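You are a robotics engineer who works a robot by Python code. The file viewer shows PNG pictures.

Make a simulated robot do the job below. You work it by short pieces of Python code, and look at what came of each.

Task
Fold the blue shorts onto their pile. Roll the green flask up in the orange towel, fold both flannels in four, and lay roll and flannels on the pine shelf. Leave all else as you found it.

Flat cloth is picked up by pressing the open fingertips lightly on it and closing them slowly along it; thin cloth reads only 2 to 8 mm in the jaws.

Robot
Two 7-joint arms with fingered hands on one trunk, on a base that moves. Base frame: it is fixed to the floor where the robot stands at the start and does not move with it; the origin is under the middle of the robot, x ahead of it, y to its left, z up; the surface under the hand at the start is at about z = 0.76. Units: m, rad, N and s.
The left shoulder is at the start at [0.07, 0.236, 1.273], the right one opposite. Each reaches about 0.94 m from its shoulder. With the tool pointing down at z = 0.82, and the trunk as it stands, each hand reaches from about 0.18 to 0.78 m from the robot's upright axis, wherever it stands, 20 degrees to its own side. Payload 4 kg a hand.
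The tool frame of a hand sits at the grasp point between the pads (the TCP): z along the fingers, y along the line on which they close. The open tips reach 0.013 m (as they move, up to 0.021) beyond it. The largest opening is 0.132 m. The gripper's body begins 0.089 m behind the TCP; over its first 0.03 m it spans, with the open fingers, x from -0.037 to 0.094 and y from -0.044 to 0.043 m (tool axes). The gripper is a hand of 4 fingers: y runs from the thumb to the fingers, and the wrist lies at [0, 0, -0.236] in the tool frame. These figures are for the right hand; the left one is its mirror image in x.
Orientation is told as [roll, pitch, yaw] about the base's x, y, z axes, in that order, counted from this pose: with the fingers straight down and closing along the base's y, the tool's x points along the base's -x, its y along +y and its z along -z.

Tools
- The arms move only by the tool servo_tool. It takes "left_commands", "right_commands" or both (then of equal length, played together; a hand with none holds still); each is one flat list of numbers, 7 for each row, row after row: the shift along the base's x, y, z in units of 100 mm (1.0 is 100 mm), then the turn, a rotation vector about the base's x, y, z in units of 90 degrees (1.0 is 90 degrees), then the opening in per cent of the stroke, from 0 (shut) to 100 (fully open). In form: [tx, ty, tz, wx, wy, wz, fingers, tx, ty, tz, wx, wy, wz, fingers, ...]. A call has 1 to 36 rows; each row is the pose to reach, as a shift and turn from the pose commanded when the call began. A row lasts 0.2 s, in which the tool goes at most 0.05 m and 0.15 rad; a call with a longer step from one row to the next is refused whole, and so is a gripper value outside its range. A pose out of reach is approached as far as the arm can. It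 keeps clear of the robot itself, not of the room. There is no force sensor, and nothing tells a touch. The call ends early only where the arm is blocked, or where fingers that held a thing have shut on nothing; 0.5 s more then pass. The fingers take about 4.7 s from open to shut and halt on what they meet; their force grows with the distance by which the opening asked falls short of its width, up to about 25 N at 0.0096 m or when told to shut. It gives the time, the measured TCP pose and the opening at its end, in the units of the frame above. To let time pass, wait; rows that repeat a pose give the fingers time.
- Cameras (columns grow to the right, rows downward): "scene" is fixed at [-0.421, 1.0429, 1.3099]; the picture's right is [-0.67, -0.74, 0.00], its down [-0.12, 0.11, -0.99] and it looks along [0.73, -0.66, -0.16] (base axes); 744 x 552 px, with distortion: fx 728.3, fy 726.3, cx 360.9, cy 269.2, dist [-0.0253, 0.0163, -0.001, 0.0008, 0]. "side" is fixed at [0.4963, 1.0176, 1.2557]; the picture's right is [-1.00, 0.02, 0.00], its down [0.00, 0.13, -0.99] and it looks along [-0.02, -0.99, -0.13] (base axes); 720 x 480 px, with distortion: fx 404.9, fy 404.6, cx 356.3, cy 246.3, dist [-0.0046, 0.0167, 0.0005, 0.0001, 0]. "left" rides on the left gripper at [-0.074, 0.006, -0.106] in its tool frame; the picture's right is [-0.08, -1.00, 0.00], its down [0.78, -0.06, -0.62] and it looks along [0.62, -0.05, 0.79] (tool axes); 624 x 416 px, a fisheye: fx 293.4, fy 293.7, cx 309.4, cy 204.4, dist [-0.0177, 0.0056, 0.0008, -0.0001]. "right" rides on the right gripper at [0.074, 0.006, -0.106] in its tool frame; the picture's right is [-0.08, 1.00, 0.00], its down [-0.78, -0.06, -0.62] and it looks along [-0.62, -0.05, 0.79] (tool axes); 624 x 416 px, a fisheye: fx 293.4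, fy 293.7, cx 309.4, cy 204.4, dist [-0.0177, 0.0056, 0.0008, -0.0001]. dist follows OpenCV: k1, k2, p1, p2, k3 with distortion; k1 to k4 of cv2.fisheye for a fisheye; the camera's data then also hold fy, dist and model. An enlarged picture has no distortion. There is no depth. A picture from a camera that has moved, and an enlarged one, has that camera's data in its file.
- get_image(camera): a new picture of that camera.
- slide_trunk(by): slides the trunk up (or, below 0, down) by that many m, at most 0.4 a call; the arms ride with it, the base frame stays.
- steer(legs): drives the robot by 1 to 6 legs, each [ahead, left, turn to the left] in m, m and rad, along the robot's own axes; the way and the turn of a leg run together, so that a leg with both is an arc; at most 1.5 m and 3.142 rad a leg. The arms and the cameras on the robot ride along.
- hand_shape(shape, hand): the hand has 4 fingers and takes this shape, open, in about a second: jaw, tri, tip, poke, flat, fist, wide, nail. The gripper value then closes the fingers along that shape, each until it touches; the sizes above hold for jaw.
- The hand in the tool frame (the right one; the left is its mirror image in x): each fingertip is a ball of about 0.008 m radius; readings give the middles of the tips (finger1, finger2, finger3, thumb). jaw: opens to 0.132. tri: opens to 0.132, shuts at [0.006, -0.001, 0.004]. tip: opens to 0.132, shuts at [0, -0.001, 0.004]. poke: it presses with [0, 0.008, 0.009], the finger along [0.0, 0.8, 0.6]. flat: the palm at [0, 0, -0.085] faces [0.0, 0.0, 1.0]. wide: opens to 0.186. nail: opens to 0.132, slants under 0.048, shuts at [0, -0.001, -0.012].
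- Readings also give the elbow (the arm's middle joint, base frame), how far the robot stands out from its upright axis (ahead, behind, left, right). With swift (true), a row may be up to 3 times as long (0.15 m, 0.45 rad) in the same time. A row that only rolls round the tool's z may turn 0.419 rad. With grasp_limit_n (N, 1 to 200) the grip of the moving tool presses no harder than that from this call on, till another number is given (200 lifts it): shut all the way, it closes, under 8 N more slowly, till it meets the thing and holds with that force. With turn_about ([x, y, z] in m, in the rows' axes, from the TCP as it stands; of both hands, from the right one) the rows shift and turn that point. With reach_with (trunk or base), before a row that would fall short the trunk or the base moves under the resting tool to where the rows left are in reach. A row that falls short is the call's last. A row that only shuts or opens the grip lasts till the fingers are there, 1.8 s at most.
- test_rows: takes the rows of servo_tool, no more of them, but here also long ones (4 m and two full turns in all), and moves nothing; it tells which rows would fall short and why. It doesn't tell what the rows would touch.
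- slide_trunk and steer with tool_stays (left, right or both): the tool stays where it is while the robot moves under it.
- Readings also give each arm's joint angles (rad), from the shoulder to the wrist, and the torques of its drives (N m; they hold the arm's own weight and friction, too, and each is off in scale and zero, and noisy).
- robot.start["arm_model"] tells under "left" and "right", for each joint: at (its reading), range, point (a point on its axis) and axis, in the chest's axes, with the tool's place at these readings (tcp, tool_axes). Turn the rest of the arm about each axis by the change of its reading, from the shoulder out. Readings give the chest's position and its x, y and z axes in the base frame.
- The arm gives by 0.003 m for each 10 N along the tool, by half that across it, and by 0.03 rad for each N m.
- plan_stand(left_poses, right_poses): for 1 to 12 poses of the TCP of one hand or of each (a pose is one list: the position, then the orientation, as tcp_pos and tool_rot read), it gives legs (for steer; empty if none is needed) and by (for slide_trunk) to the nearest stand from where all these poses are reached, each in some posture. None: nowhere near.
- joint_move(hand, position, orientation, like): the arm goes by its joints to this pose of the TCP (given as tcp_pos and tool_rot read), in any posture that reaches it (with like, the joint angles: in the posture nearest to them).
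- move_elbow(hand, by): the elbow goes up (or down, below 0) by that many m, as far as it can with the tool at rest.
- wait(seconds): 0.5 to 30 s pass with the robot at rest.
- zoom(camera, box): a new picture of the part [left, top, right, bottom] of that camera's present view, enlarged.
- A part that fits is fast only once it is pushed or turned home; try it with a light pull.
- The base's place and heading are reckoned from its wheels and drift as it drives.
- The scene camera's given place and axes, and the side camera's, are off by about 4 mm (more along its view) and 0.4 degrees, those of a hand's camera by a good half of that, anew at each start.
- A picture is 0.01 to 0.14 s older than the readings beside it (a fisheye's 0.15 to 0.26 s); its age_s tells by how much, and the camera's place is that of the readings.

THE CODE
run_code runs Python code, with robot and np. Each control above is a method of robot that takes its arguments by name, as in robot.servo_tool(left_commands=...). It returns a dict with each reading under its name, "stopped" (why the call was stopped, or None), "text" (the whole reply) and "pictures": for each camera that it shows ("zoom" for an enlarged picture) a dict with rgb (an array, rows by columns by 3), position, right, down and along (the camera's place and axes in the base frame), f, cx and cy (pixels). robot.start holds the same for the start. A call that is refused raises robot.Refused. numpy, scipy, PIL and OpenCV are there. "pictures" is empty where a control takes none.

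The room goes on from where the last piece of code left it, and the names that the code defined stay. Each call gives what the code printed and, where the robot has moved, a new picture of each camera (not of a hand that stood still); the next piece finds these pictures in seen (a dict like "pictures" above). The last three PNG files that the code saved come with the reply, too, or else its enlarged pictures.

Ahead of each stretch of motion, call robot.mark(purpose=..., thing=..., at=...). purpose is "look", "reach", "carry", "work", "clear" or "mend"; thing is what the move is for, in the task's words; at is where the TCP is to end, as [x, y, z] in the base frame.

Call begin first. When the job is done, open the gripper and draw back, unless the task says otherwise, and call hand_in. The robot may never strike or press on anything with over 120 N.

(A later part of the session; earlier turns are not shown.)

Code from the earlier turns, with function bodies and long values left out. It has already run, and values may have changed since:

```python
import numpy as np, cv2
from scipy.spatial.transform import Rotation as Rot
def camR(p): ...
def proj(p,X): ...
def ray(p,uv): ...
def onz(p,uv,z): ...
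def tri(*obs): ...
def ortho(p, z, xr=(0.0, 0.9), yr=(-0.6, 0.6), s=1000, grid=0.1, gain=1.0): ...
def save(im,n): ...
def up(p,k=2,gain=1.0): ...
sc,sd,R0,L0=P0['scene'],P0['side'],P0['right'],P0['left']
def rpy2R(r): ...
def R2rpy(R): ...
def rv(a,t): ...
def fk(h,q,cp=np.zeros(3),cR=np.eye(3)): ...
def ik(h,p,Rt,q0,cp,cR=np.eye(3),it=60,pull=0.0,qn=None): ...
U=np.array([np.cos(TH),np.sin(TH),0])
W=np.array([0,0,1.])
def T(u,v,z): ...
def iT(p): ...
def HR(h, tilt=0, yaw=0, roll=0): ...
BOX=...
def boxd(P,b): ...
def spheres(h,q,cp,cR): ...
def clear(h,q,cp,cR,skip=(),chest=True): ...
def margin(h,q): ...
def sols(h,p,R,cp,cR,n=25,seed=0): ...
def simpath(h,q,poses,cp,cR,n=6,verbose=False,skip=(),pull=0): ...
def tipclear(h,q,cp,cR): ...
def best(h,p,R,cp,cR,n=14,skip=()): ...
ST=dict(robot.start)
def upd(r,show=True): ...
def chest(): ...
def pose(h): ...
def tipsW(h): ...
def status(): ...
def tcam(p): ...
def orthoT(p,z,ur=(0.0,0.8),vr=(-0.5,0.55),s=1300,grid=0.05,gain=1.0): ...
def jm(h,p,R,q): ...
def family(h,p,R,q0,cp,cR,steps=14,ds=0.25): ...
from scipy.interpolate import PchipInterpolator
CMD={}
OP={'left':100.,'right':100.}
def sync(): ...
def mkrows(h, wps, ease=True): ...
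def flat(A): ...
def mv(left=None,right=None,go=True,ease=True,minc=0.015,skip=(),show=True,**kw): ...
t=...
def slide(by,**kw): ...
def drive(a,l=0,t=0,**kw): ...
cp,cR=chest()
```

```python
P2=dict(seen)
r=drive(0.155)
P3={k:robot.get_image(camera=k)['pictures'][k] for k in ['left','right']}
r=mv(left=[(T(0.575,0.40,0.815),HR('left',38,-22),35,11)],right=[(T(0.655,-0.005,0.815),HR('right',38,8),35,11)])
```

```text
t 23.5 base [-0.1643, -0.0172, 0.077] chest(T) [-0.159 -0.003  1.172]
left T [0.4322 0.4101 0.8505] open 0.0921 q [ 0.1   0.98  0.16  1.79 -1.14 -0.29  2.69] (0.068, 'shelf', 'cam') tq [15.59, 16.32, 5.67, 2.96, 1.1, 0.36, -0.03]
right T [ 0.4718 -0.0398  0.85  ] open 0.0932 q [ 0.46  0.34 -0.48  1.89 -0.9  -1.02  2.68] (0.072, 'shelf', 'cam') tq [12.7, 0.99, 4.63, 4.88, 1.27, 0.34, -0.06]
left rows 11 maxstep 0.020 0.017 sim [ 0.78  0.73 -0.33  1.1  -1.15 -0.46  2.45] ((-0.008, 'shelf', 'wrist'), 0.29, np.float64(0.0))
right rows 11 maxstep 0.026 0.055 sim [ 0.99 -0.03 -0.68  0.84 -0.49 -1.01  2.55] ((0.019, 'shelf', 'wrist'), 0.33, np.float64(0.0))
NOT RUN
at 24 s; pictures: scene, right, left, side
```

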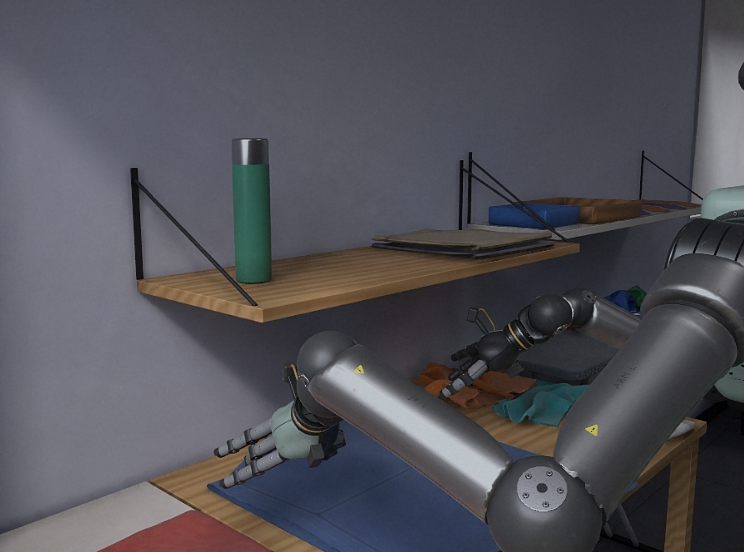

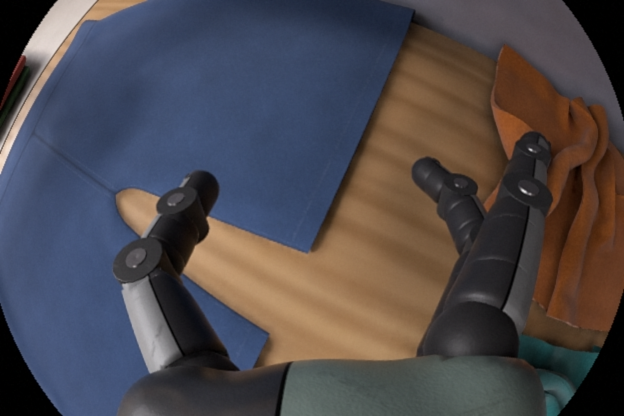

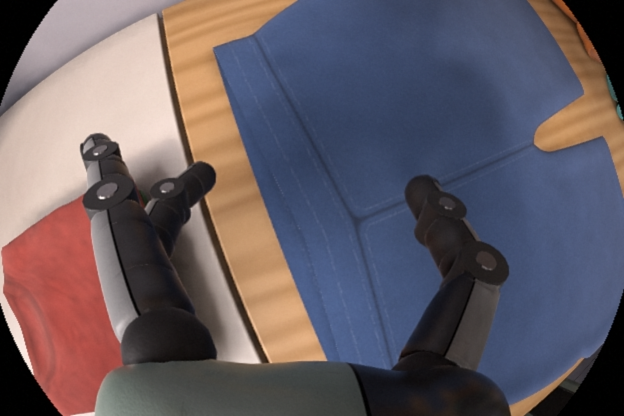

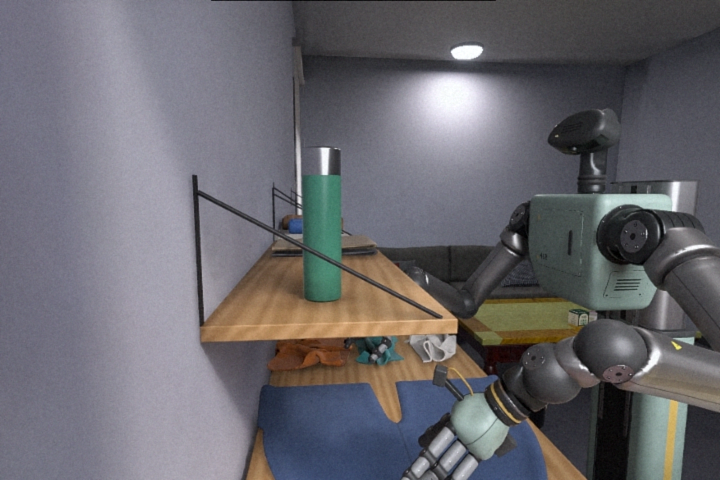

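```python
def triT(*o):
    X,e=tri(*o); return iT(X).round(4),e
print('junction',triT((P2['left'],(290,61)),(P3['left'],(357,221))))
print('hem far',triT((P2['right'],(385,91)),(P3['right'],(311,251))))
print('hem near',triT((P2['right'],(353,157)),(P3['right'],(268,334))))
print('crotch L',triT((P2['left'],(470,29)),(P3['left'],(534,143))),'R',triT((P2['right'],(194,68)),(P3['right'],(116,196))),'LR',triT((P3['left'],(534,143)),(P3['right'],(116,196))))
print('table edge/gap', triT((P3['left'],(161,13)),(sc,(150,482))))
save(orthoT(P3['left'],0.768,(0.35,0.75),(0.2,0.6),2000),'a'); save(orthoT(P3['right'],0.768,(0.35,0.78),(-0.3,0.2),2000),'b')
cp,cR=chest()
for h,g,yw in [('left',(0.575,0.40),-22),('right',(0.655,-0.005),8)]:
  for q in family(h,*pose(h),ST[h+'_joint angles'],cp,cR,steps=5):
    o=simpath(h,q,[(T(*g,0.80),HR(h,40,yw))],cp,cR)
    print(h,q.round(2),fk(h,q,cp,cR)[2][3][2].round(3),o[0][-1].round(2),o[1:3])
```

```text
junction (array([0.4087, 0.3736, 0.7539]), [0.0001, 0.0001])
hem far (array([ 0.4486, -0.0455,  0.7575]), [0.0007, 0.0007])
hem near (array([ 0.3772, -0.0434,  0.7575]), [0.0006, 0.0006])
crotch L (array([0.4109, 0.149 , 0.752 ]), [0.0012, 0.0012]) R (array([0.4106, 0.1441, 0.754 ]), [0.0011, 0.0011]) LR (array([0.4106, 0.1474, 0.7522]), [0.0003, 0.0003])
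table edge/gap (array([0.6932, 0.4835, 0.7579]), [0.0075, 0.0075])
left [ 0.42  1.43 -0.62  1.84 -0.62 -0.06  2.96] 1.123 [ 0.87  0.89 -0.75  1.16 -0.93 -0.2   2.63] ((-0.003, 'shelf', 'wrist'), 0.1)
left [ 0.27  1.4  -0.44  1.84 -0.67 -0.07  2.93] 1.109 [ 0.83  0.86 -0.64  1.15 -0.97 -0.25  2.58] ((-0.0, 'shelf', 'wrist'), 0.14)
left [ 0.16  1.33 -0.26  1.83 -0.75 -0.1   2.89] 1.088 [ 0.8   0.83 -0.57  1.14 -1.   -0.28  2.54] ((0.002, 'shelf', 'wrist'), 0.18)
left [ 0.09  1.23 -0.1   1.82 -0.87 -0.14  2.83] 1.058 [ 0.78  0.81 -0.51  1.13 -1.02 -0.31  2.51] ((0.004, 'shelf', 'wrist'), 0.22)
left [ 0.08  1.11  0.03  1.8  -1.   -0.21  2.76] 1.022 [ 0.75  0.78 -0.42  1.12 -1.05 -0.36  2.47] ((0.008, 'shelf', 'wrist'), 0.27)
left [ 0.1   0.98  0.15  1.78 -1.14 -0.28  2.69] 0.986 [ 0.72  0.73 -0.31  1.11 -1.08 -0.43  2.41] ((0.013, 'shelf', 'wrist'), 0.33)
left [ 0.14  0.85  0.25  1.76 -1.28 -0.37  2.62] 0.955 [ 0.7   0.68 -0.18  1.1  -1.12 -0.51  2.33] ((0.02, 'shelf', 'wrist'), 0.2)
left [ 0.2   0.72  0.36  1.73 -1.42 -0.47  2.57] 0.929 [ 0.68  0.61 -0.04  1.08 -1.16 -0.61  2.25] ((0.029, 'shelf', 'wrist'), 0.08)
right [ 0.66  0.52 -0.77  1.89 -0.83 -0.9   2.94] 0.939 [ 1.04  0.03 -0.89  0.83 -0.56 -0.88  2.79] ((0.02, 'shelf', 'wrist'), 0.07)
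right [ 0.55  0.43 -0.62  1.88 -0.87 -0.96  2.82] 0.911 [ 1.    0.01 -0.8   0.85 -0.49 -0.93  2.65] ((0.03, 'shelf', 'wrist'), 0.21)
right [ 0.46  0.33 -0.48  1.88 -0.89 -1.02  2.68] 0.886 [ 0.95 -0.02 -0.72  0.86 -0.41 -0.97  2.52] ((0.039, 'shelf', 'wrist'), 0.36)
right [ 0.38  0.22 -0.35  1.88 -0.9  -1.08  2.53] 0.867 [ 0.92 -0.04 -0.65  0.88 -0.34 -1.    2.4 ] ((0.04, 'shelf', 'wrist'), 0.36)
right [ 0.32  0.1  -0.25  1.88 -0.88 -1.13  2.36] 0.854 [ 0.89 -0.06 -0.6   0.89 -0.26 -1.02  2.29] ((0.04, 'shelf', 'wrist'), 0.34)
right [ 0.27 -0.01 -0.16  1.89 -0.83 -1.18  2.17] 0.846 [ 0.87 -0.09 -0.55  0.9  -0.18 -1.03  2.18] ((0.04, 'shelf', 'wrist'), 0.31)
right [ 0.23 -0.11 -0.1   1.9  -0.75 -1.23  1.98] 0.844 [ 0.85 -0.12 -0.5   0.9  -0.11 -1.04  2.07] ((0.04, 'shelf', 'wrist'), 0.28)
right [ 0.2  -0.19 -0.06  1.91 -0.64 -1.26  1.79] 0.845 [ 0.83 -0.15 -0.46  0.9  -0.02 -1.05  1.95] ((0.04, 'shelf', 'wrist'), 0.25)
at 24 s; pictures: a.png, b.png
```

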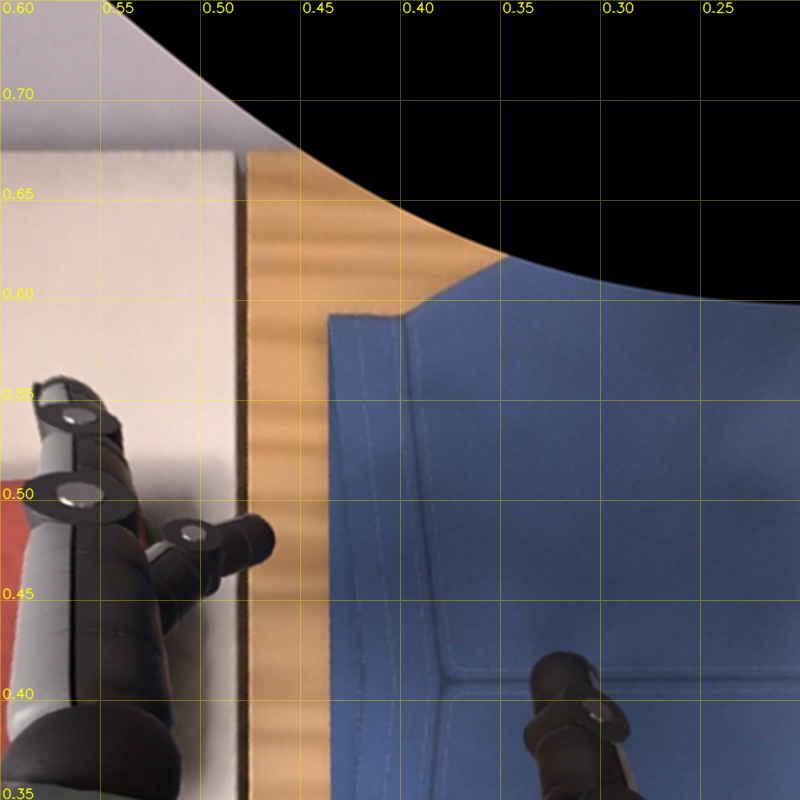

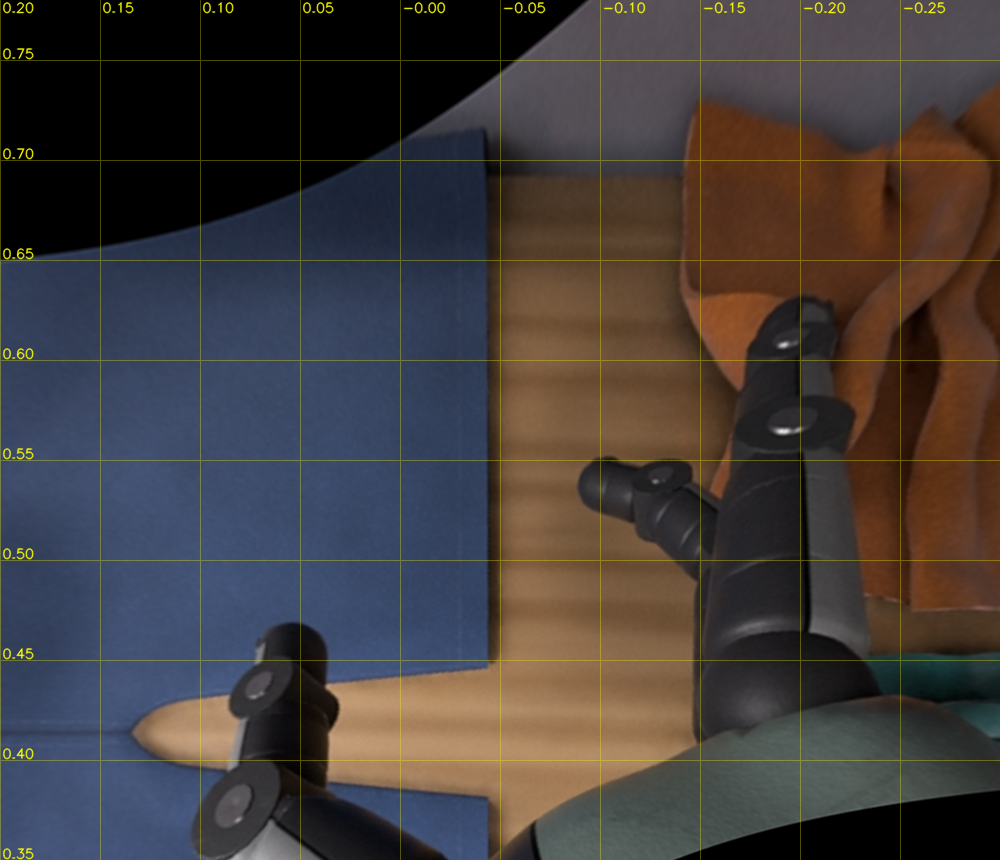

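```python
def onT(p,uv,z): return iT(onz(p,uv,z)).round(4)
print(onT(P3['left'],[(215,47),(253,35),(161,13)],0.756),onT(P3['right'],[(413,9),(413,23)],0.755))
BOX['shelf'][0][2]=1.067; BOX['table'][1][2]=0.755
def HP(h,tilt=0,yaw=0,inc=0):
    # yaw and inc mirrored: yaw>0 turns inward, inc>0 lifts the finger side
    s=1 if h=='left' else -1
    return HR(h,tilt,-s*yaw,s*inc)
r=upd(robot.move_elbow(hand='left',by=-0.05)); 
r=mv(left=[(T(0.53,0.404,0.82),HP('left',44,23,1),45,6),(T(0.578,0.403,0.782),HP('left',36,22,2.5),30,7)],
     right=[(T(0.61,-0.018,0.825),HP('right',44,13,1),45,6),(T(0.672,-0.010,0.782),HP('right',36,5,2.5),30,7)])
```

```text
[[0.6021 0.434  0.756 ]
 [0.6012 0.3967 0.756 ]
 [0.684  0.4804 0.756 ]] [[ 0.7327 -0.0394  0.755 ]
 [ 0.707  -0.0455  0.755 ]]
t 24.5 base [-0.1643, -0.0172, 0.077] chest(T) [-0.159 -0.003  1.173]
left T [0.4322 0.4102 0.8506] open 0.0921 q [ 0.18  0.75  0.34  1.74 -1.39 -0.45  2.58] (0.06, 'shelf', 'cam') tq [17.81, 14.77, 3.82, 3.61, 0.96, 0.38, 0.02]
right T [ 0.472  -0.0401  0.8495] open 0.0932 q [ 0.46  0.34 -0.48  1.89 -0.89 -1.01  2.68] (0.064, 'shelf', 'cam') tq [12.92, 0.73, 4.52, 5.01, 1.27, 0.34, -0.08]
left rows 13 maxstep 0.023 0.029 sim [ 0.71  0.6  -0.12  1.04 -1.12 -0.67  2.25] ((0.022, 'shelf', 'wrist'), 0.09, np.float64(0.0))
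right rows 13 maxstep 0.032 0.066 sim [ 1.08 -0.14 -0.72  0.52 -0.33 -0.92  2.48] ((0.02, 'shelf', 'fore'), 0.26, np.float64(0.0))
  >> ["left joints allow a turn about the tool's z of: [6.283, -4.712]", "right joints allow a turn about the tool's z of: [1.396, -6.109]"]
t 28.2 base [-0.1643, -0.0172, 0.077] chest(T) [-0.157 -0.002  1.173]
left T [0.5783 0.4031 0.7814] open 0.0397 q [ 0.72  0.66 -0.24  1.07 -1.1  -0.58  2.34] (0.013, 'shelf', 'wrist') tq [28.47, 9.71, 3.79, 4.56, 0.71, 0.47, -0.01]
right T [ 0.6722 -0.0098  0.7818] open 0.0397 q [ 1.05 -0.12 -0.71  0.58 -0.34 -0.94  2.48] (0.023, 'shelf', 'fore') tq [20.59, -3.27, 2.98, 5.23, 0.88, 0.39, -0.06]
at 28 s; pictures: scene, right, left, side
```

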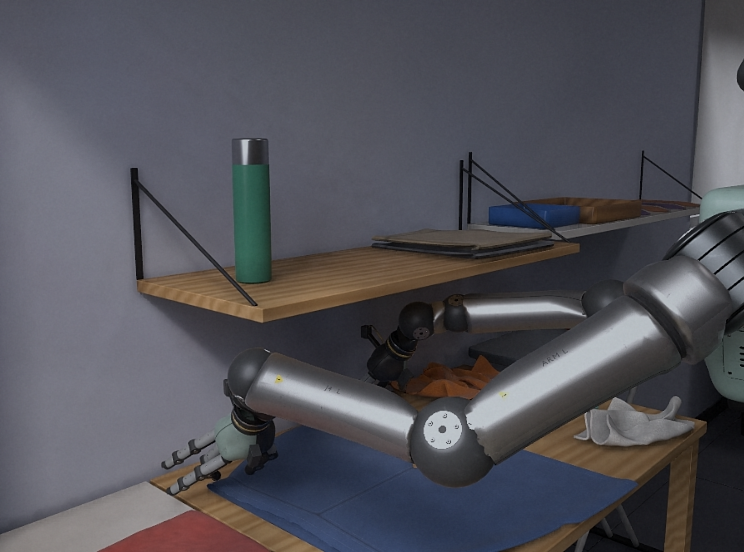

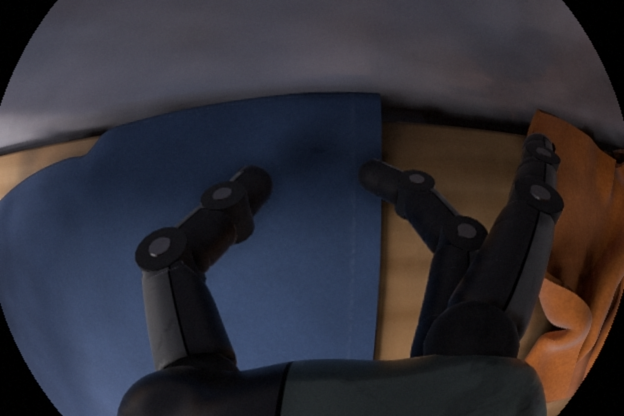

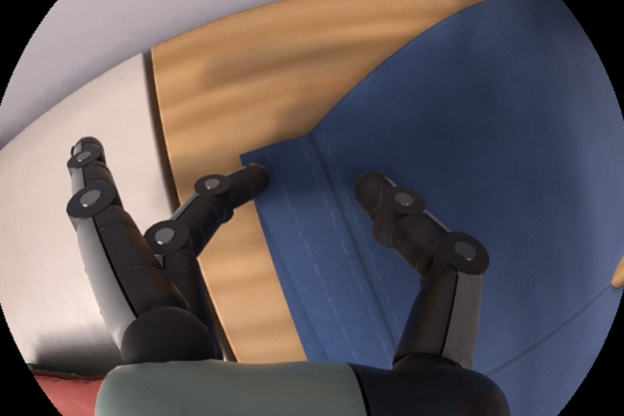

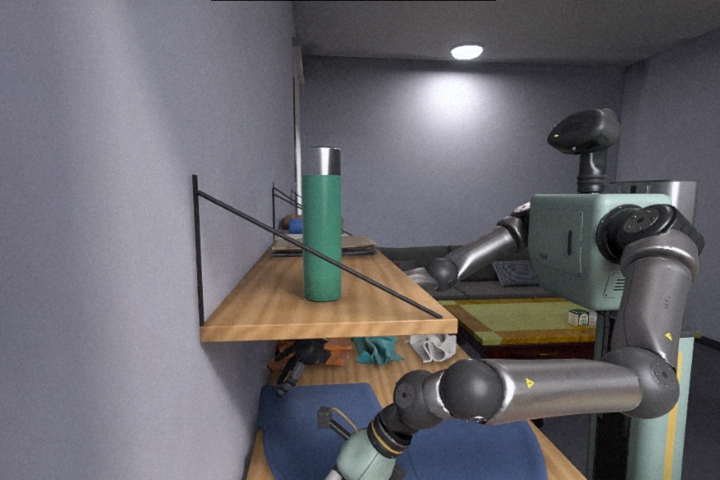

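```python
P4=dict(seen)
print('L corner',triT((P3['left'],(214,47)),(P4['left'],(240,154))))
print('L notch',triT((P3['left'],(253,35)),(P4['left'],(309,134))))
print('table corner',triT((P3['left'],(163,11)),(P4['left'],(152,49))))
print('counter corner',triT((P3['left'],(157,14)),(P4['left'],(145,54))))
print('R corner',triT((P3['right'],(413,9)),(P4['right'],(380,94))))
print('R table edge',triT((P3['right'],(410,23)),(P4['right'],(382,123))))
print('towel corner',triT((P3['right'],(502,44)),(P4['right'],(538,110))))
for h in ['left','right']: print(iT(tipsW(h)), proj(P4[h],tipsW(h)))
save(np.vstack([up(P4['left'],2,1.3),up(P4['right'],2,2.0)]),'a')
```

```text
L corner (array([0.6082, 0.4348, 0.7493]), [0.0003, 0.0003])
L notch (array([0.6073, 0.3951, 0.7488]), [0.0007, 0.0007])
table corner (array([0.7108, 0.4824, 0.7356]), [0.0003, 0.0003])
counter corner (array([0.7111, 0.4901, 0.7342]), [0.0011, 0.0011])
R corner (array([ 0.72  , -0.0429,  0.7662]), [0.0028, 0.0028])
R table edge (array([ 0.7069, -0.0454,  0.7553]), [0.0033, 0.0033])
towel corner (array([ 0.7204, -0.1452,  0.7745]), [0.0022, 0.0022])
[[0.625  0.4952 0.8091]
 [0.5905 0.4275 0.7781]
 [0.5888 0.5093 0.7827]
 [0.5696 0.3759 0.7776]] [[ 80.171  148.8362]
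 [250.8088 177.099 ]
 [109.0025 229.9459]
 [372.0123 188.1828]]
[[ 0.69   -0.1111  0.8082]
 [ 0.677  -0.0383  0.7796]
 [ 0.6532 -0.115   0.7816]
 [ 0.6724  0.0192  0.7778]] [[537.6566 149.2528]
 [373.7066 176.3395]
 [510.5111 226.2183]
 [247.6513 186.3548]]
at 28 s; pictures: a.png
```

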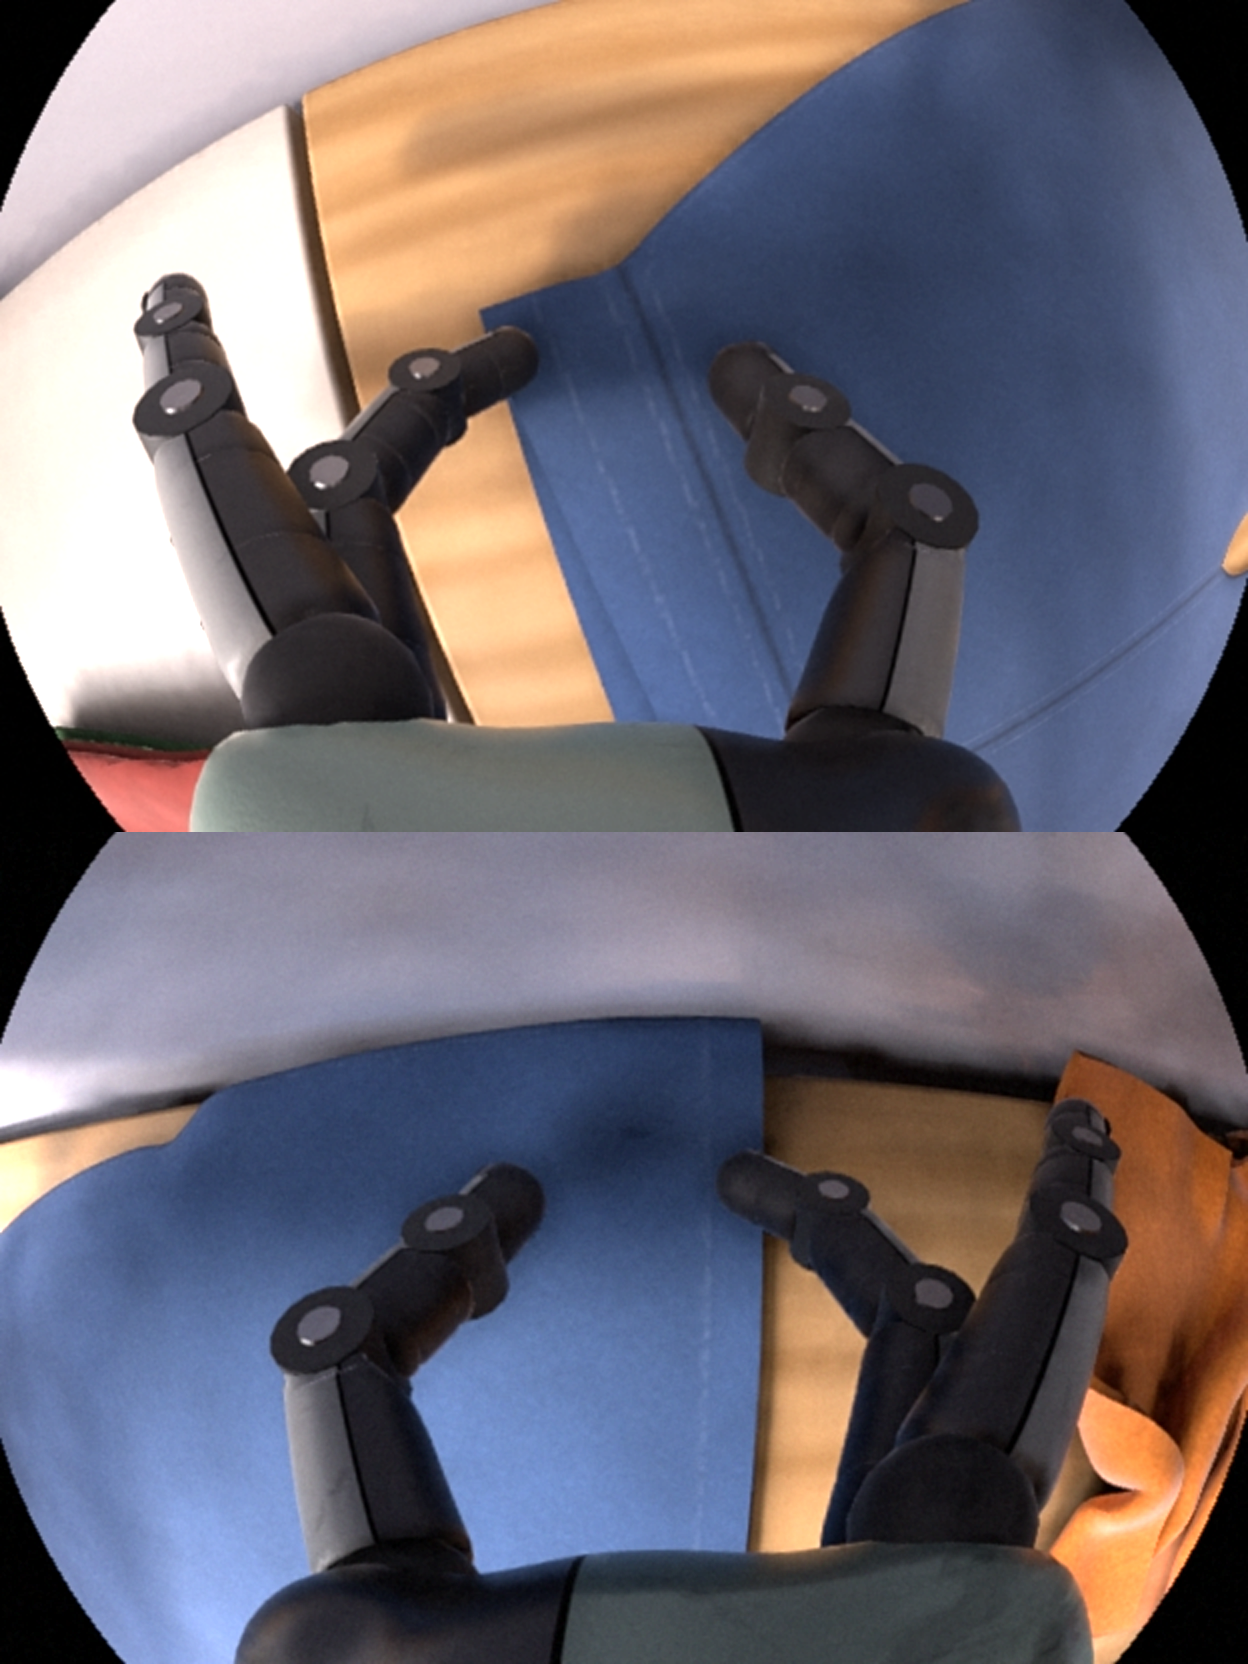

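```python
def jac(h):
    t,R,pts,ax=fk(h,np.array(ST[h+'_joint angles']),*chest()); return np.cross(ax,t-pts)
def fz(h,tq0):
    J=jac(h)[:,2]; d=np.array(ST[h+'_joint torques'])-tq0; w=1/np.array([1.0,1.0,0.5,0.5,0.12,0.12,0.12])**2
    return float(-(J*w)@d/((J*w)@J))
def down(hs,dz,n=1,d=None):
    a={h+'_commands':flat(np.array([np.r_[(-W if d is None else d[h])*dz[h]*(i+1)/n,0,0,0,OP[h]] for i in range(n)])) for h in hs}
    r=upd(robot.servo_tool(**a),False)
    for h in hs: CMD[h]=(CMD[h][0]+(-W if d is None else d[h])*dz[h],CMD[h][1])
    return r
import io,contextlib
def touch(hs,step=0.003,thr=2.5,zmin=0.745,tq0=None):
    tq0=tq0 or {h:np.array(ST[h+'_joint torques']) for h in hs}; act=list(hs)
    while act:
        with contextlib.redirect_stdout(io.StringIO()): r=down(act,{h:step for h in act})
        for h in list(act):
            f=fz(h,tq0[h]); tp=np.array(ST[h+'_fingertips'])
            print(h,'cmd %.4f meas %.4f'%(CMD[h][0][2],ST[h+'_tcp_pos'][2]),'F %.1f'%f,(np.array(ST[h+'_joint torques'])-tq0[h]).round(2),tp[1],tp[3],tp[:,2][[0,2]])
            if f>thr or CMD[h][0][2]-step<zmin or r.get('stopped'): act.remove(h)
    return tq0
robot.mark(purpose='reach',thing='blue shorts',at=list(T(0.578,0.403,0.76)))
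TQ={h:np.array(ST[h+'_joint torques']) for h in ['left','right']}
r=down(['left','right'],{'left':0.008,'right':0.004})
for h in TQ: print(h,fz(h,TQ[h]),np.array(ST[h+'_joint torques'])-TQ[h])
TQ=touch(['left','right'],zmin=0.75)
```

```text
>> ["left joints allow a turn about the tool's z of: [6.283, -4.712]", "right joints allow a turn about the tool's z of: [1.396, -6.109]"]
left -0.4474290276462645 [ 1.03 -0.76 -0.16 -0.16  0.06  0.1  -0.06]
right 0.2143220292318391 [-0.53 -0.16 -0.04  0.25  0.01 -0.11  0.03]
left cmd 0.7710 meas 0.7708 F 0.6 [-1.4   0.72  0.16  0.31 -0.07 -0.16  0.08] [0.0001 0.027  0.0051] [ 0.0006 -0.0286  0.0031] [-0.0128 -0.0143]
right cmd 0.7750 meas 0.7747 F -0.5 [ 0.63 -1.11 -0.27 -0.51  0.12  0.14 -0.01] [0.0006 0.0287 0.0043] [-0.0001 -0.029   0.0037] [-0.012  -0.0123]
left cmd 0.7680 meas 0.7678 F 0.3 [-0.26 -0.03 -0.2  -0.12 -0.02 -0.03 -0.02] [0.0001 0.027  0.0051] [ 0.0006 -0.0286  0.0031] [-0.0128 -0.0143]
right cmd 0.7720 meas 0.7720 F 0.2 [ 0.22  0.02 -0.24 -0.08 -0.06 -0.01 -0.01] [0.0006 0.0287 0.0043] [-0.0001 -0.029   0.0037] [-0.012  -0.0123]
left cmd 0.7650 meas 0.7660 F 2.9 [-2.81 -0.35 -0.54 -0.8  -0.28 -0.38 -0.04] [0.0001 0.027  0.0051] [ 0.0006 -0.0286  0.0031] [-0.0128 -0.0143]
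right cmd 0.7690 meas 0.7708 F 3.0 [-1.63  0.65 -0.29 -1.03 -0.38 -0.3  -0.07] [0.0006 0.0287 0.0043] [-0.0001 -0.029   0.0037] [-0.012  -0.0123]
at 31 s; pictures: scene, right, left, side
```

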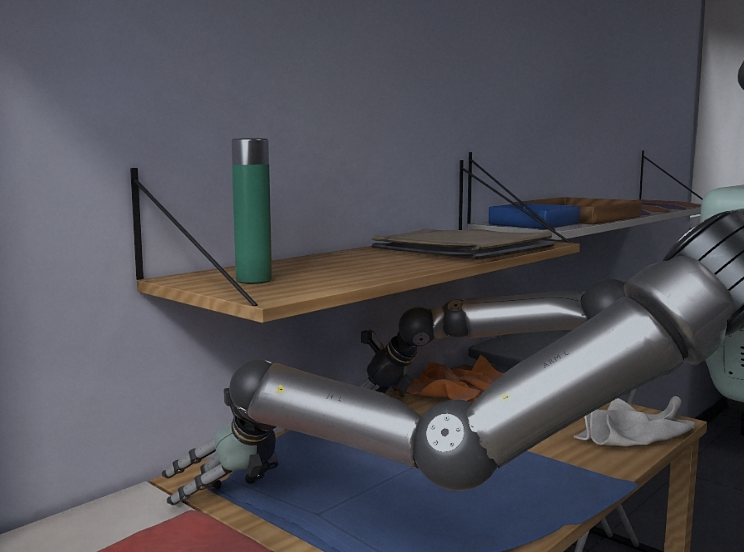

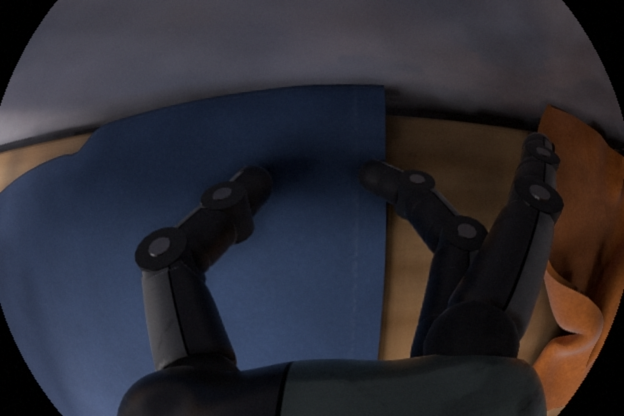

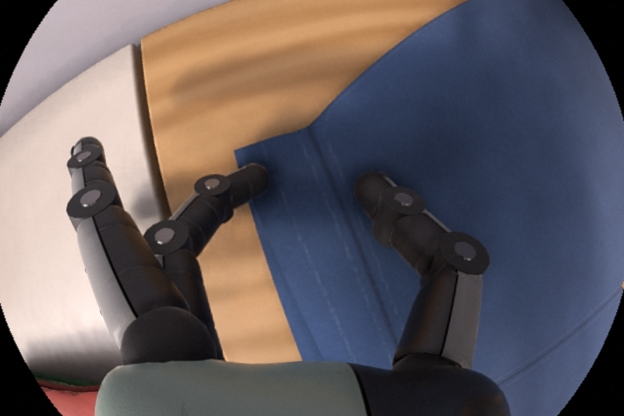

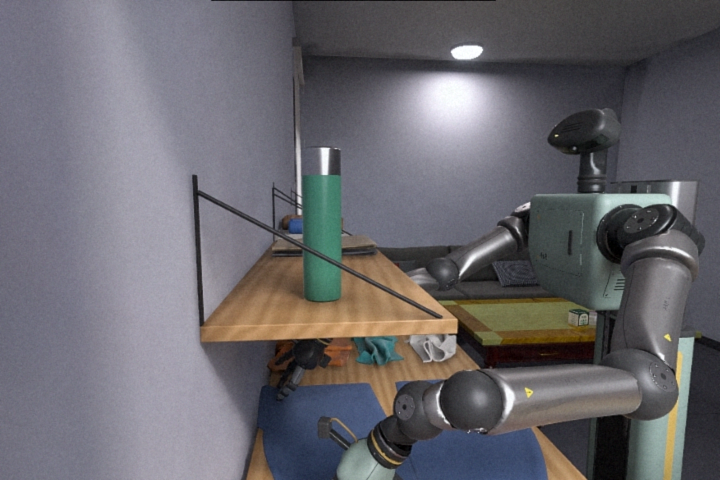

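```python
robot.mark(purpose='work',thing='blue shorts',at=list(CMD['left'][0]))
r=mv(left=[(CMD['left'][0]-0.0015*W,None,None,1),(None,None,0,9),(None,None,0,1)],right=[(CMD['right'][0]-0.001*W,None,None,1),(None,None,0,9),(None,None,0,1)],ease=False,minc=0.0)
for h in TQ: print(h,fz(h,TQ[h]),ST[h+'_fingertips'])
```

```text
left rows 11 maxstep 0.001 0.000 sim [ 0.71  0.65 -0.25  1.03 -1.05 -0.56  2.29] ((0.032, 'shelf', 'wrist'), 0.42, np.float64(0.0))
right rows 11 maxstep 0.001 0.000 sim [ 1.07 -0.16 -0.72  0.48 -0.29 -0.88  2.44] ((0.028, 'wall', 'cam'), 0.24, np.float64(0.0))
  >> ["left joints allow a turn about the tool's z of: [6.283, -4.712]", "right joints allow a turn about the tool's z of: [1.396, -5.934]"]
t 36.5 base [-0.1643, -0.0171, 0.077] chest(T) [-0.159 -0.002  1.173]
left T [0.5784 0.4039 0.7654] open 0.0057 q [ 0.71  0.65 -0.25  1.04 -1.05 -0.57  2.3 ] (0.028, 'shelf', 'wrist') tq [23.99, 8.67, 2.68, 3.59, 0.36, 0.28, 0.16]
right T [ 0.6725 -0.0095  0.771 ] open 0.0 q [ 1.06 -0.14 -0.72  0.53 -0.3  -0.9   2.45] (0.029, 'shelf', 'fore') tq [17.92, -1.97, 2.27, 3.09, 0.75, -0.58, -0.06]
left 3.827396500705915 [[-0.0226, 0.0898, -0.001], [0.0002, 0.0017, 0.0018], [0.0231, 0.0878, -0.0007], [-0.0007, -0.009, 0.0007]]
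right 4.645769362367632 [[0.0228, 0.0892, -0.0012], [-0.0001, 0.0034, 0.0075], [-0.0222, 0.0922, -0.003], [0.0007, -0.0064, 0.0038]]
at 36 s; pictures: scene, right, left, side
```

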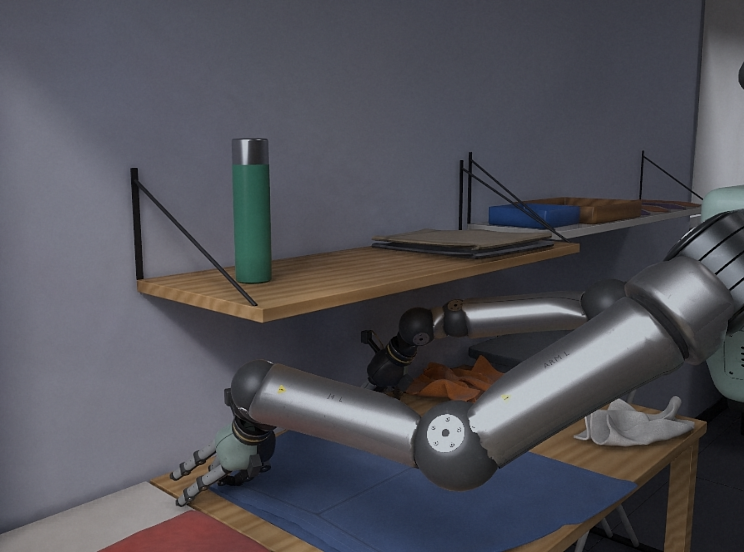

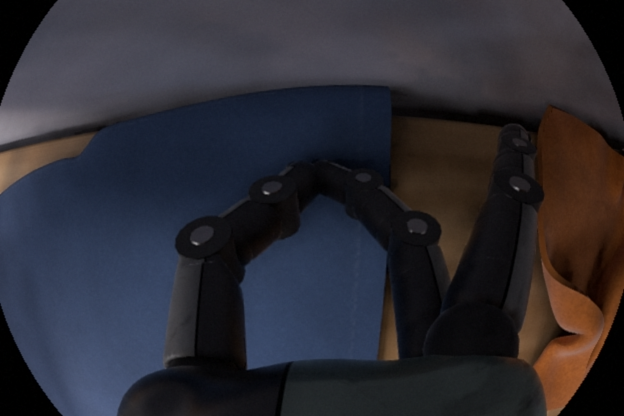

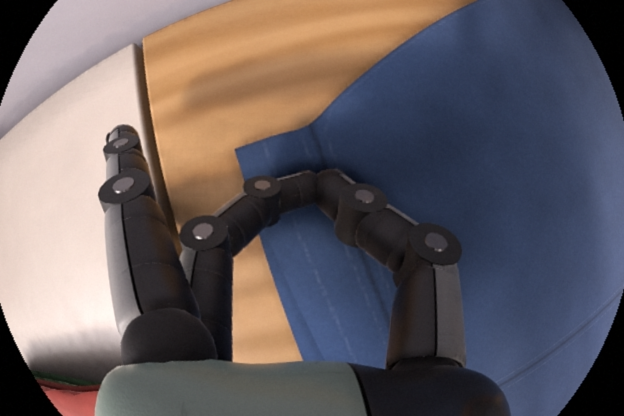

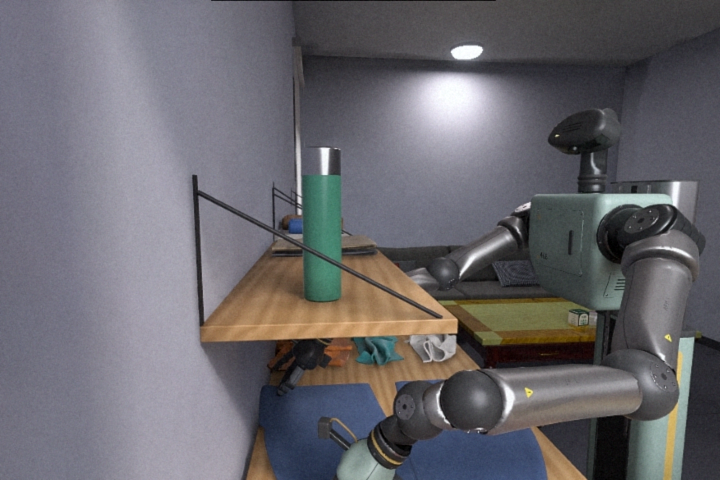

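```python
for h in ['left','right']: print(iT(tipsW(h)))
z1=robot.zoom(camera='left',box=[200,90,420,280]); z2=robot.zoom(camera='right',box=[210,70,430,260]); z3=robot.zoom(camera='scene',box=[160,420,310,530])
```

```text
[[0.6261 0.4812 0.7834]
 [0.5799 0.4052 0.7639]
 [0.5914 0.4932 0.7562]
 [0.5762 0.3951 0.7649]]
[[ 0.6959 -0.0969  0.7882]
 [ 0.6771 -0.0128  0.765 ]
 [ 0.659  -0.1031  0.7631]
 [ 0.6749 -0.003   0.7682]]
at 36 s; pictures: 049_zoom.png, 050_zoom.png, 051_zoom.png
```

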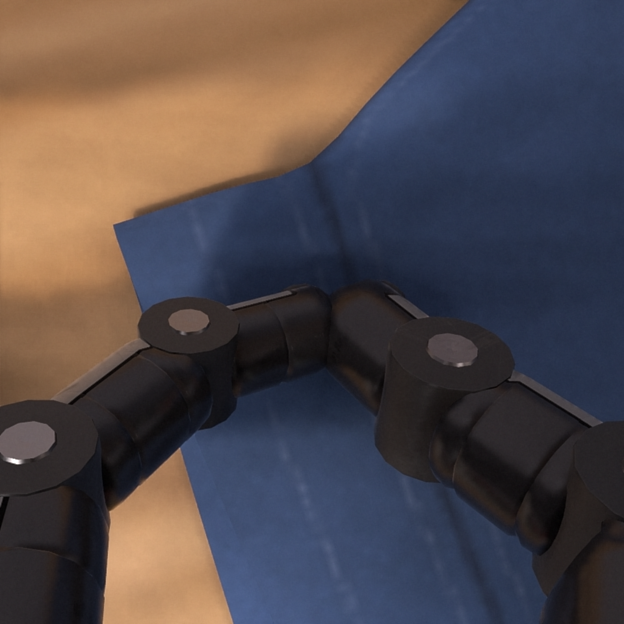

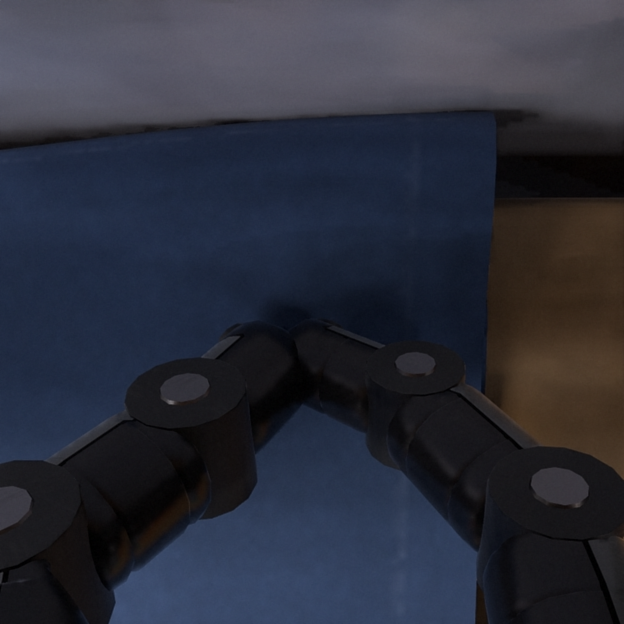

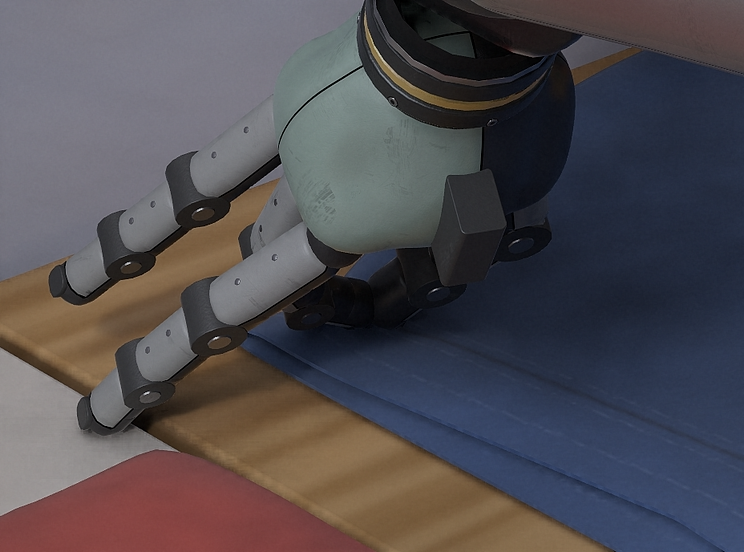

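```python
robot.mark(purpose='mend',thing='blue shorts',at=list(CMD['right'][0]))
r=mv(left=[(T(0.574,0.403,0.785),HP('left',41,22,2.5),0,5)],right=[(T(0.672,-0.008,0.779),None,None,2),(T(0.672,-0.004,0.779),HP('right',34,5,2.0),38,8)],minc=0.005)
for h in TQ: print(h,ST[h+'_fingertips'],iT(tipsW(h))[:,2])
```

```text
left rows 10 maxstep 0.006 0.026 sim [ 0.63  0.68 -0.19  1.15 -1.03 -0.52  2.32] ((0.031, 'shelf', 'wrist'), 0.42, np.float64(0.0))
right rows 10 maxstep 0.006 0.007 sim [ 1.13 -0.2  -0.67  0.39 -0.31 -0.89  2.41] ((0.01, 'shelf', 'fore'), 0.2, np.float64(0.0))
STOPPED stopped in row 7 (left hand): the held thing left the tool; the commanded pose is now the measured one
  >> ["left joints allow a turn about the tool's z of: [6.283, -4.887]", "right joints allow a turn about the tool's z of: [1.396, -5.76]", 'stopped in row 7 (left hand): the held thing left the tool; the commanded pose is now the measured one']
t 38.3 base [-0.1643, -0.0172, 0.077] chest(T) [-0.157 -0.002  1.173]
left T [0.5737 0.4031 0.7847] open 0.0 q [ 0.63  0.68 -0.18  1.17 -1.04 -0.53  2.33] (0.029, 'shelf', 'wrist') tq [27.57, 10.22, 3.97, 4.35, 0.79, 0.56, -0.05]
right T [ 0.6729 -0.0047  0.7789] open 0.017 q [ 1.09 -0.16 -0.69  0.49 -0.32 -0.92  2.44] (0.018, 'shelf', 'fore') tq [20.85, -4.25, 2.56, 5.11, 0.96, 0.39, -0.07]
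  resync left 0.0005
  resync right 0.0011
left [[-0.0228, 0.0956, -0.0069], [0.0005, 0.005, 0.005], [0.0226, 0.0976, -0.0074], [0.0001, -0.0082, 0.0045]] [0.8077 0.7807 0.7785 0.781 ]
right [[0.0231, 0.1028, -0.0116], [0.0, 0.0159, 0.0048], [-0.0232, 0.1018, -0.0117], [-0.0006, -0.0178, 0.0031]] [0.805  0.7755 0.7786 0.7754]
at 38 s; pictures: scene, right, left, side
```

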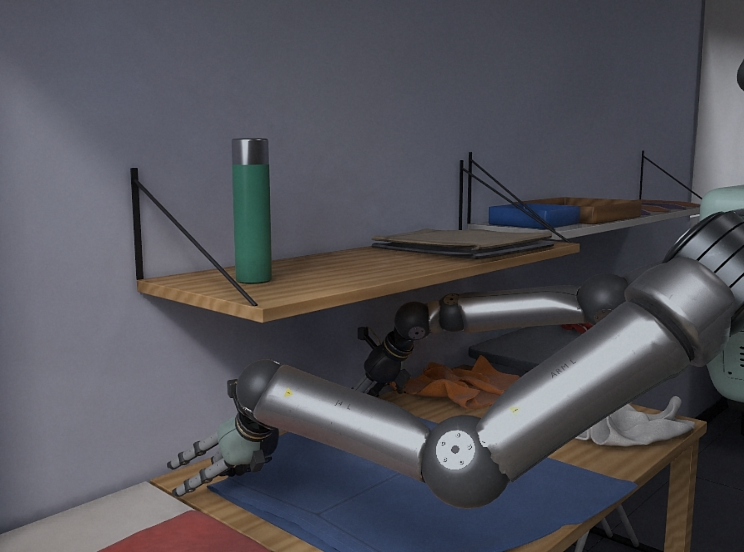

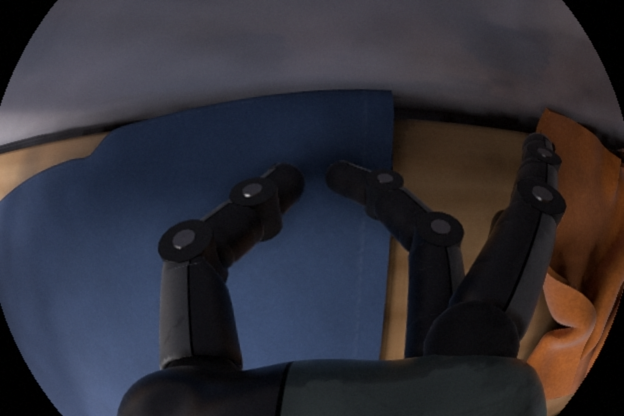

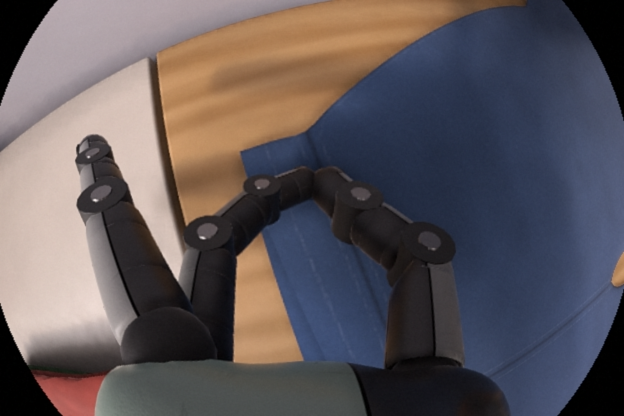

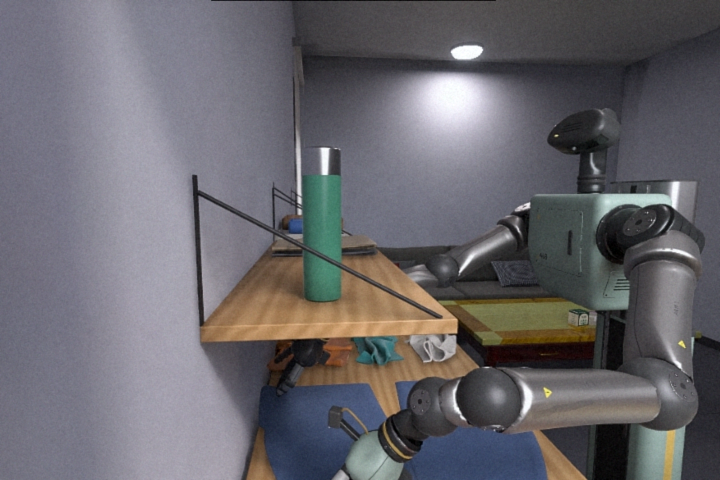

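```python
OP['right']=13
robot.mark(purpose='mend',thing='blue shorts',at=list(T(0.57,0.386,0.766)))
r=mv(left=[(T(0.571,0.388,0.778),HP('left',34,16,1),55,14),(T(0.571,0.388,0.771),None,55,2)],right=[(T(0.670,0.004,0.779),HP('right',34,5,1),55,14),(T(0.670,0.004,0.775),None,55,2)],minc=0.005)
for h in TQ: print(h,ST[h+'_fingertips'],iT(tipsW(h))[:,2])
TQ=touch(['left','right'],step=0.003,thr=5.5,zmin=0.755)
```

```text
left rows 16 maxstep 0.004 0.016 sim [ 0.69  0.63 -0.23  1.12 -1.09 -0.67  2.45] ((0.013, 'shelf', 'wrist'), 0.35, np.float64(0.0))
right rows 16 maxstep 0.002 0.003 sim [ 1.12 -0.2  -0.66  0.4  -0.31 -0.88  2.41] ((0.013, 'shelf', 'fore'), 0.2, np.float64(0.0))
  >> ["left joints allow a turn about the tool's z of: [6.283, -4.712]", "right joints allow a turn about the tool's z of: [1.396, -5.76]"]
t 42.6 base [-0.1643, -0.0172, 0.077] chest(T) [-0.157 -0.002  1.173]
left T [0.5714 0.3876 0.771 ] open 0.0713 q [ 0.68  0.63 -0.23  1.13 -1.09 -0.68  2.46] (0.021, 'shelf', 'wrist') tq [28.1, 8.74, 3.67, 4.7, 0.75, 0.38, -0.03]
right T [0.6698 0.0045 0.7753] open 0.0716 q [ 1.09 -0.18 -0.66  0.46 -0.32 -0.91  2.42] (0.018, 'shelf', 'fore') tq [20.67, -3.83, 2.37, 5.3, 0.85, 0.43, -0.08]
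left [[-0.0227, 0.1034, -0.012], [-0.0002, 0.0441, 0.0051], [0.0235, 0.1028, -0.0122], [0.0002, -0.0449, 0.0039]] [0.7953 0.7676 0.7695 0.767 ]
right [[0.0231, 0.101, -0.0115], [-0.0004, 0.0441, 0.0047], [-0.023, 0.1009, -0.0113], [-0.0001, -0.0461, 0.0035]] [0.7991 0.7718 0.7731 0.7717]
left cmd 0.7680 meas 0.7684 F 0.3 [-0.21  0.07  0.09  0.02 -0.04 -0.07  0.06] [-0.0002  0.0441  0.0051] [ 0.0002 -0.0449  0.0039] [-0.012  -0.0122]
right cmd 0.7720 meas 0.7723 F -0.2 [ 0.34 -0.63 -0.1   0.12  0.   -0.02  0.03] [-0.0004  0.0441  0.0047] [-0.0001 -0.0461  0.0035] [-0.0115 -0.0113]
left cmd 0.7650 meas 0.7658 F 1.5 [-0.89 -0.44 -0.33 -0.69 -0.23 -0.05 -0.06] [-0.0002  0.0441  0.0051] [ 0.0002 -0.0449  0.0039] [-0.012  -0.0122]
right cmd 0.7690 meas 0.7704 F 1.0 [-0.53 -0.21 -0.19 -0.73  0.03 -0.18  0.04] [-0.0004  0.0441  0.0047] [-0.0001 -0.0461  0.0035] [-0.0115 -0.0113]
left cmd 0.7620 meas 0.7653 F 4.3 [-3.41 -1.01 -1.03 -1.51 -0.51 -0.32 -0.1 ] [-0.0002  0.0441  0.0051] [ 0.0009 -0.0459  0.0035] [-0.012  -0.0122]
right cmd 0.7660 meas 0.7699 F 4.2 [-2.64  0.33 -0.52 -1.62 -0.34 -0.54  0.01] [-0.0004  0.0441  0.0047] [-0.0001 -0.0461  0.0035] [-0.0115 -0.0113]
left cmd 0.7590 meas 0.7653 F 8.1 [-7.76 -1.62 -2.25 -2.66 -0.78 -0.75 -0.16] [0.0005 0.0437 0.0054] [ 0.0009 -0.0459  0.0035] [-0.012  -0.0122]
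right cmd 0.7630 meas 0.7700 F 7.1 [-5.08 -0.18 -0.6  -2.62 -0.86 -0.61 -0.03] [0.0001 0.0449 0.005 ] [-0.0001 -0.0444  0.0041] [-0.0115 -0.0113]
at 45 s; pictures: scene, right, left, side
```

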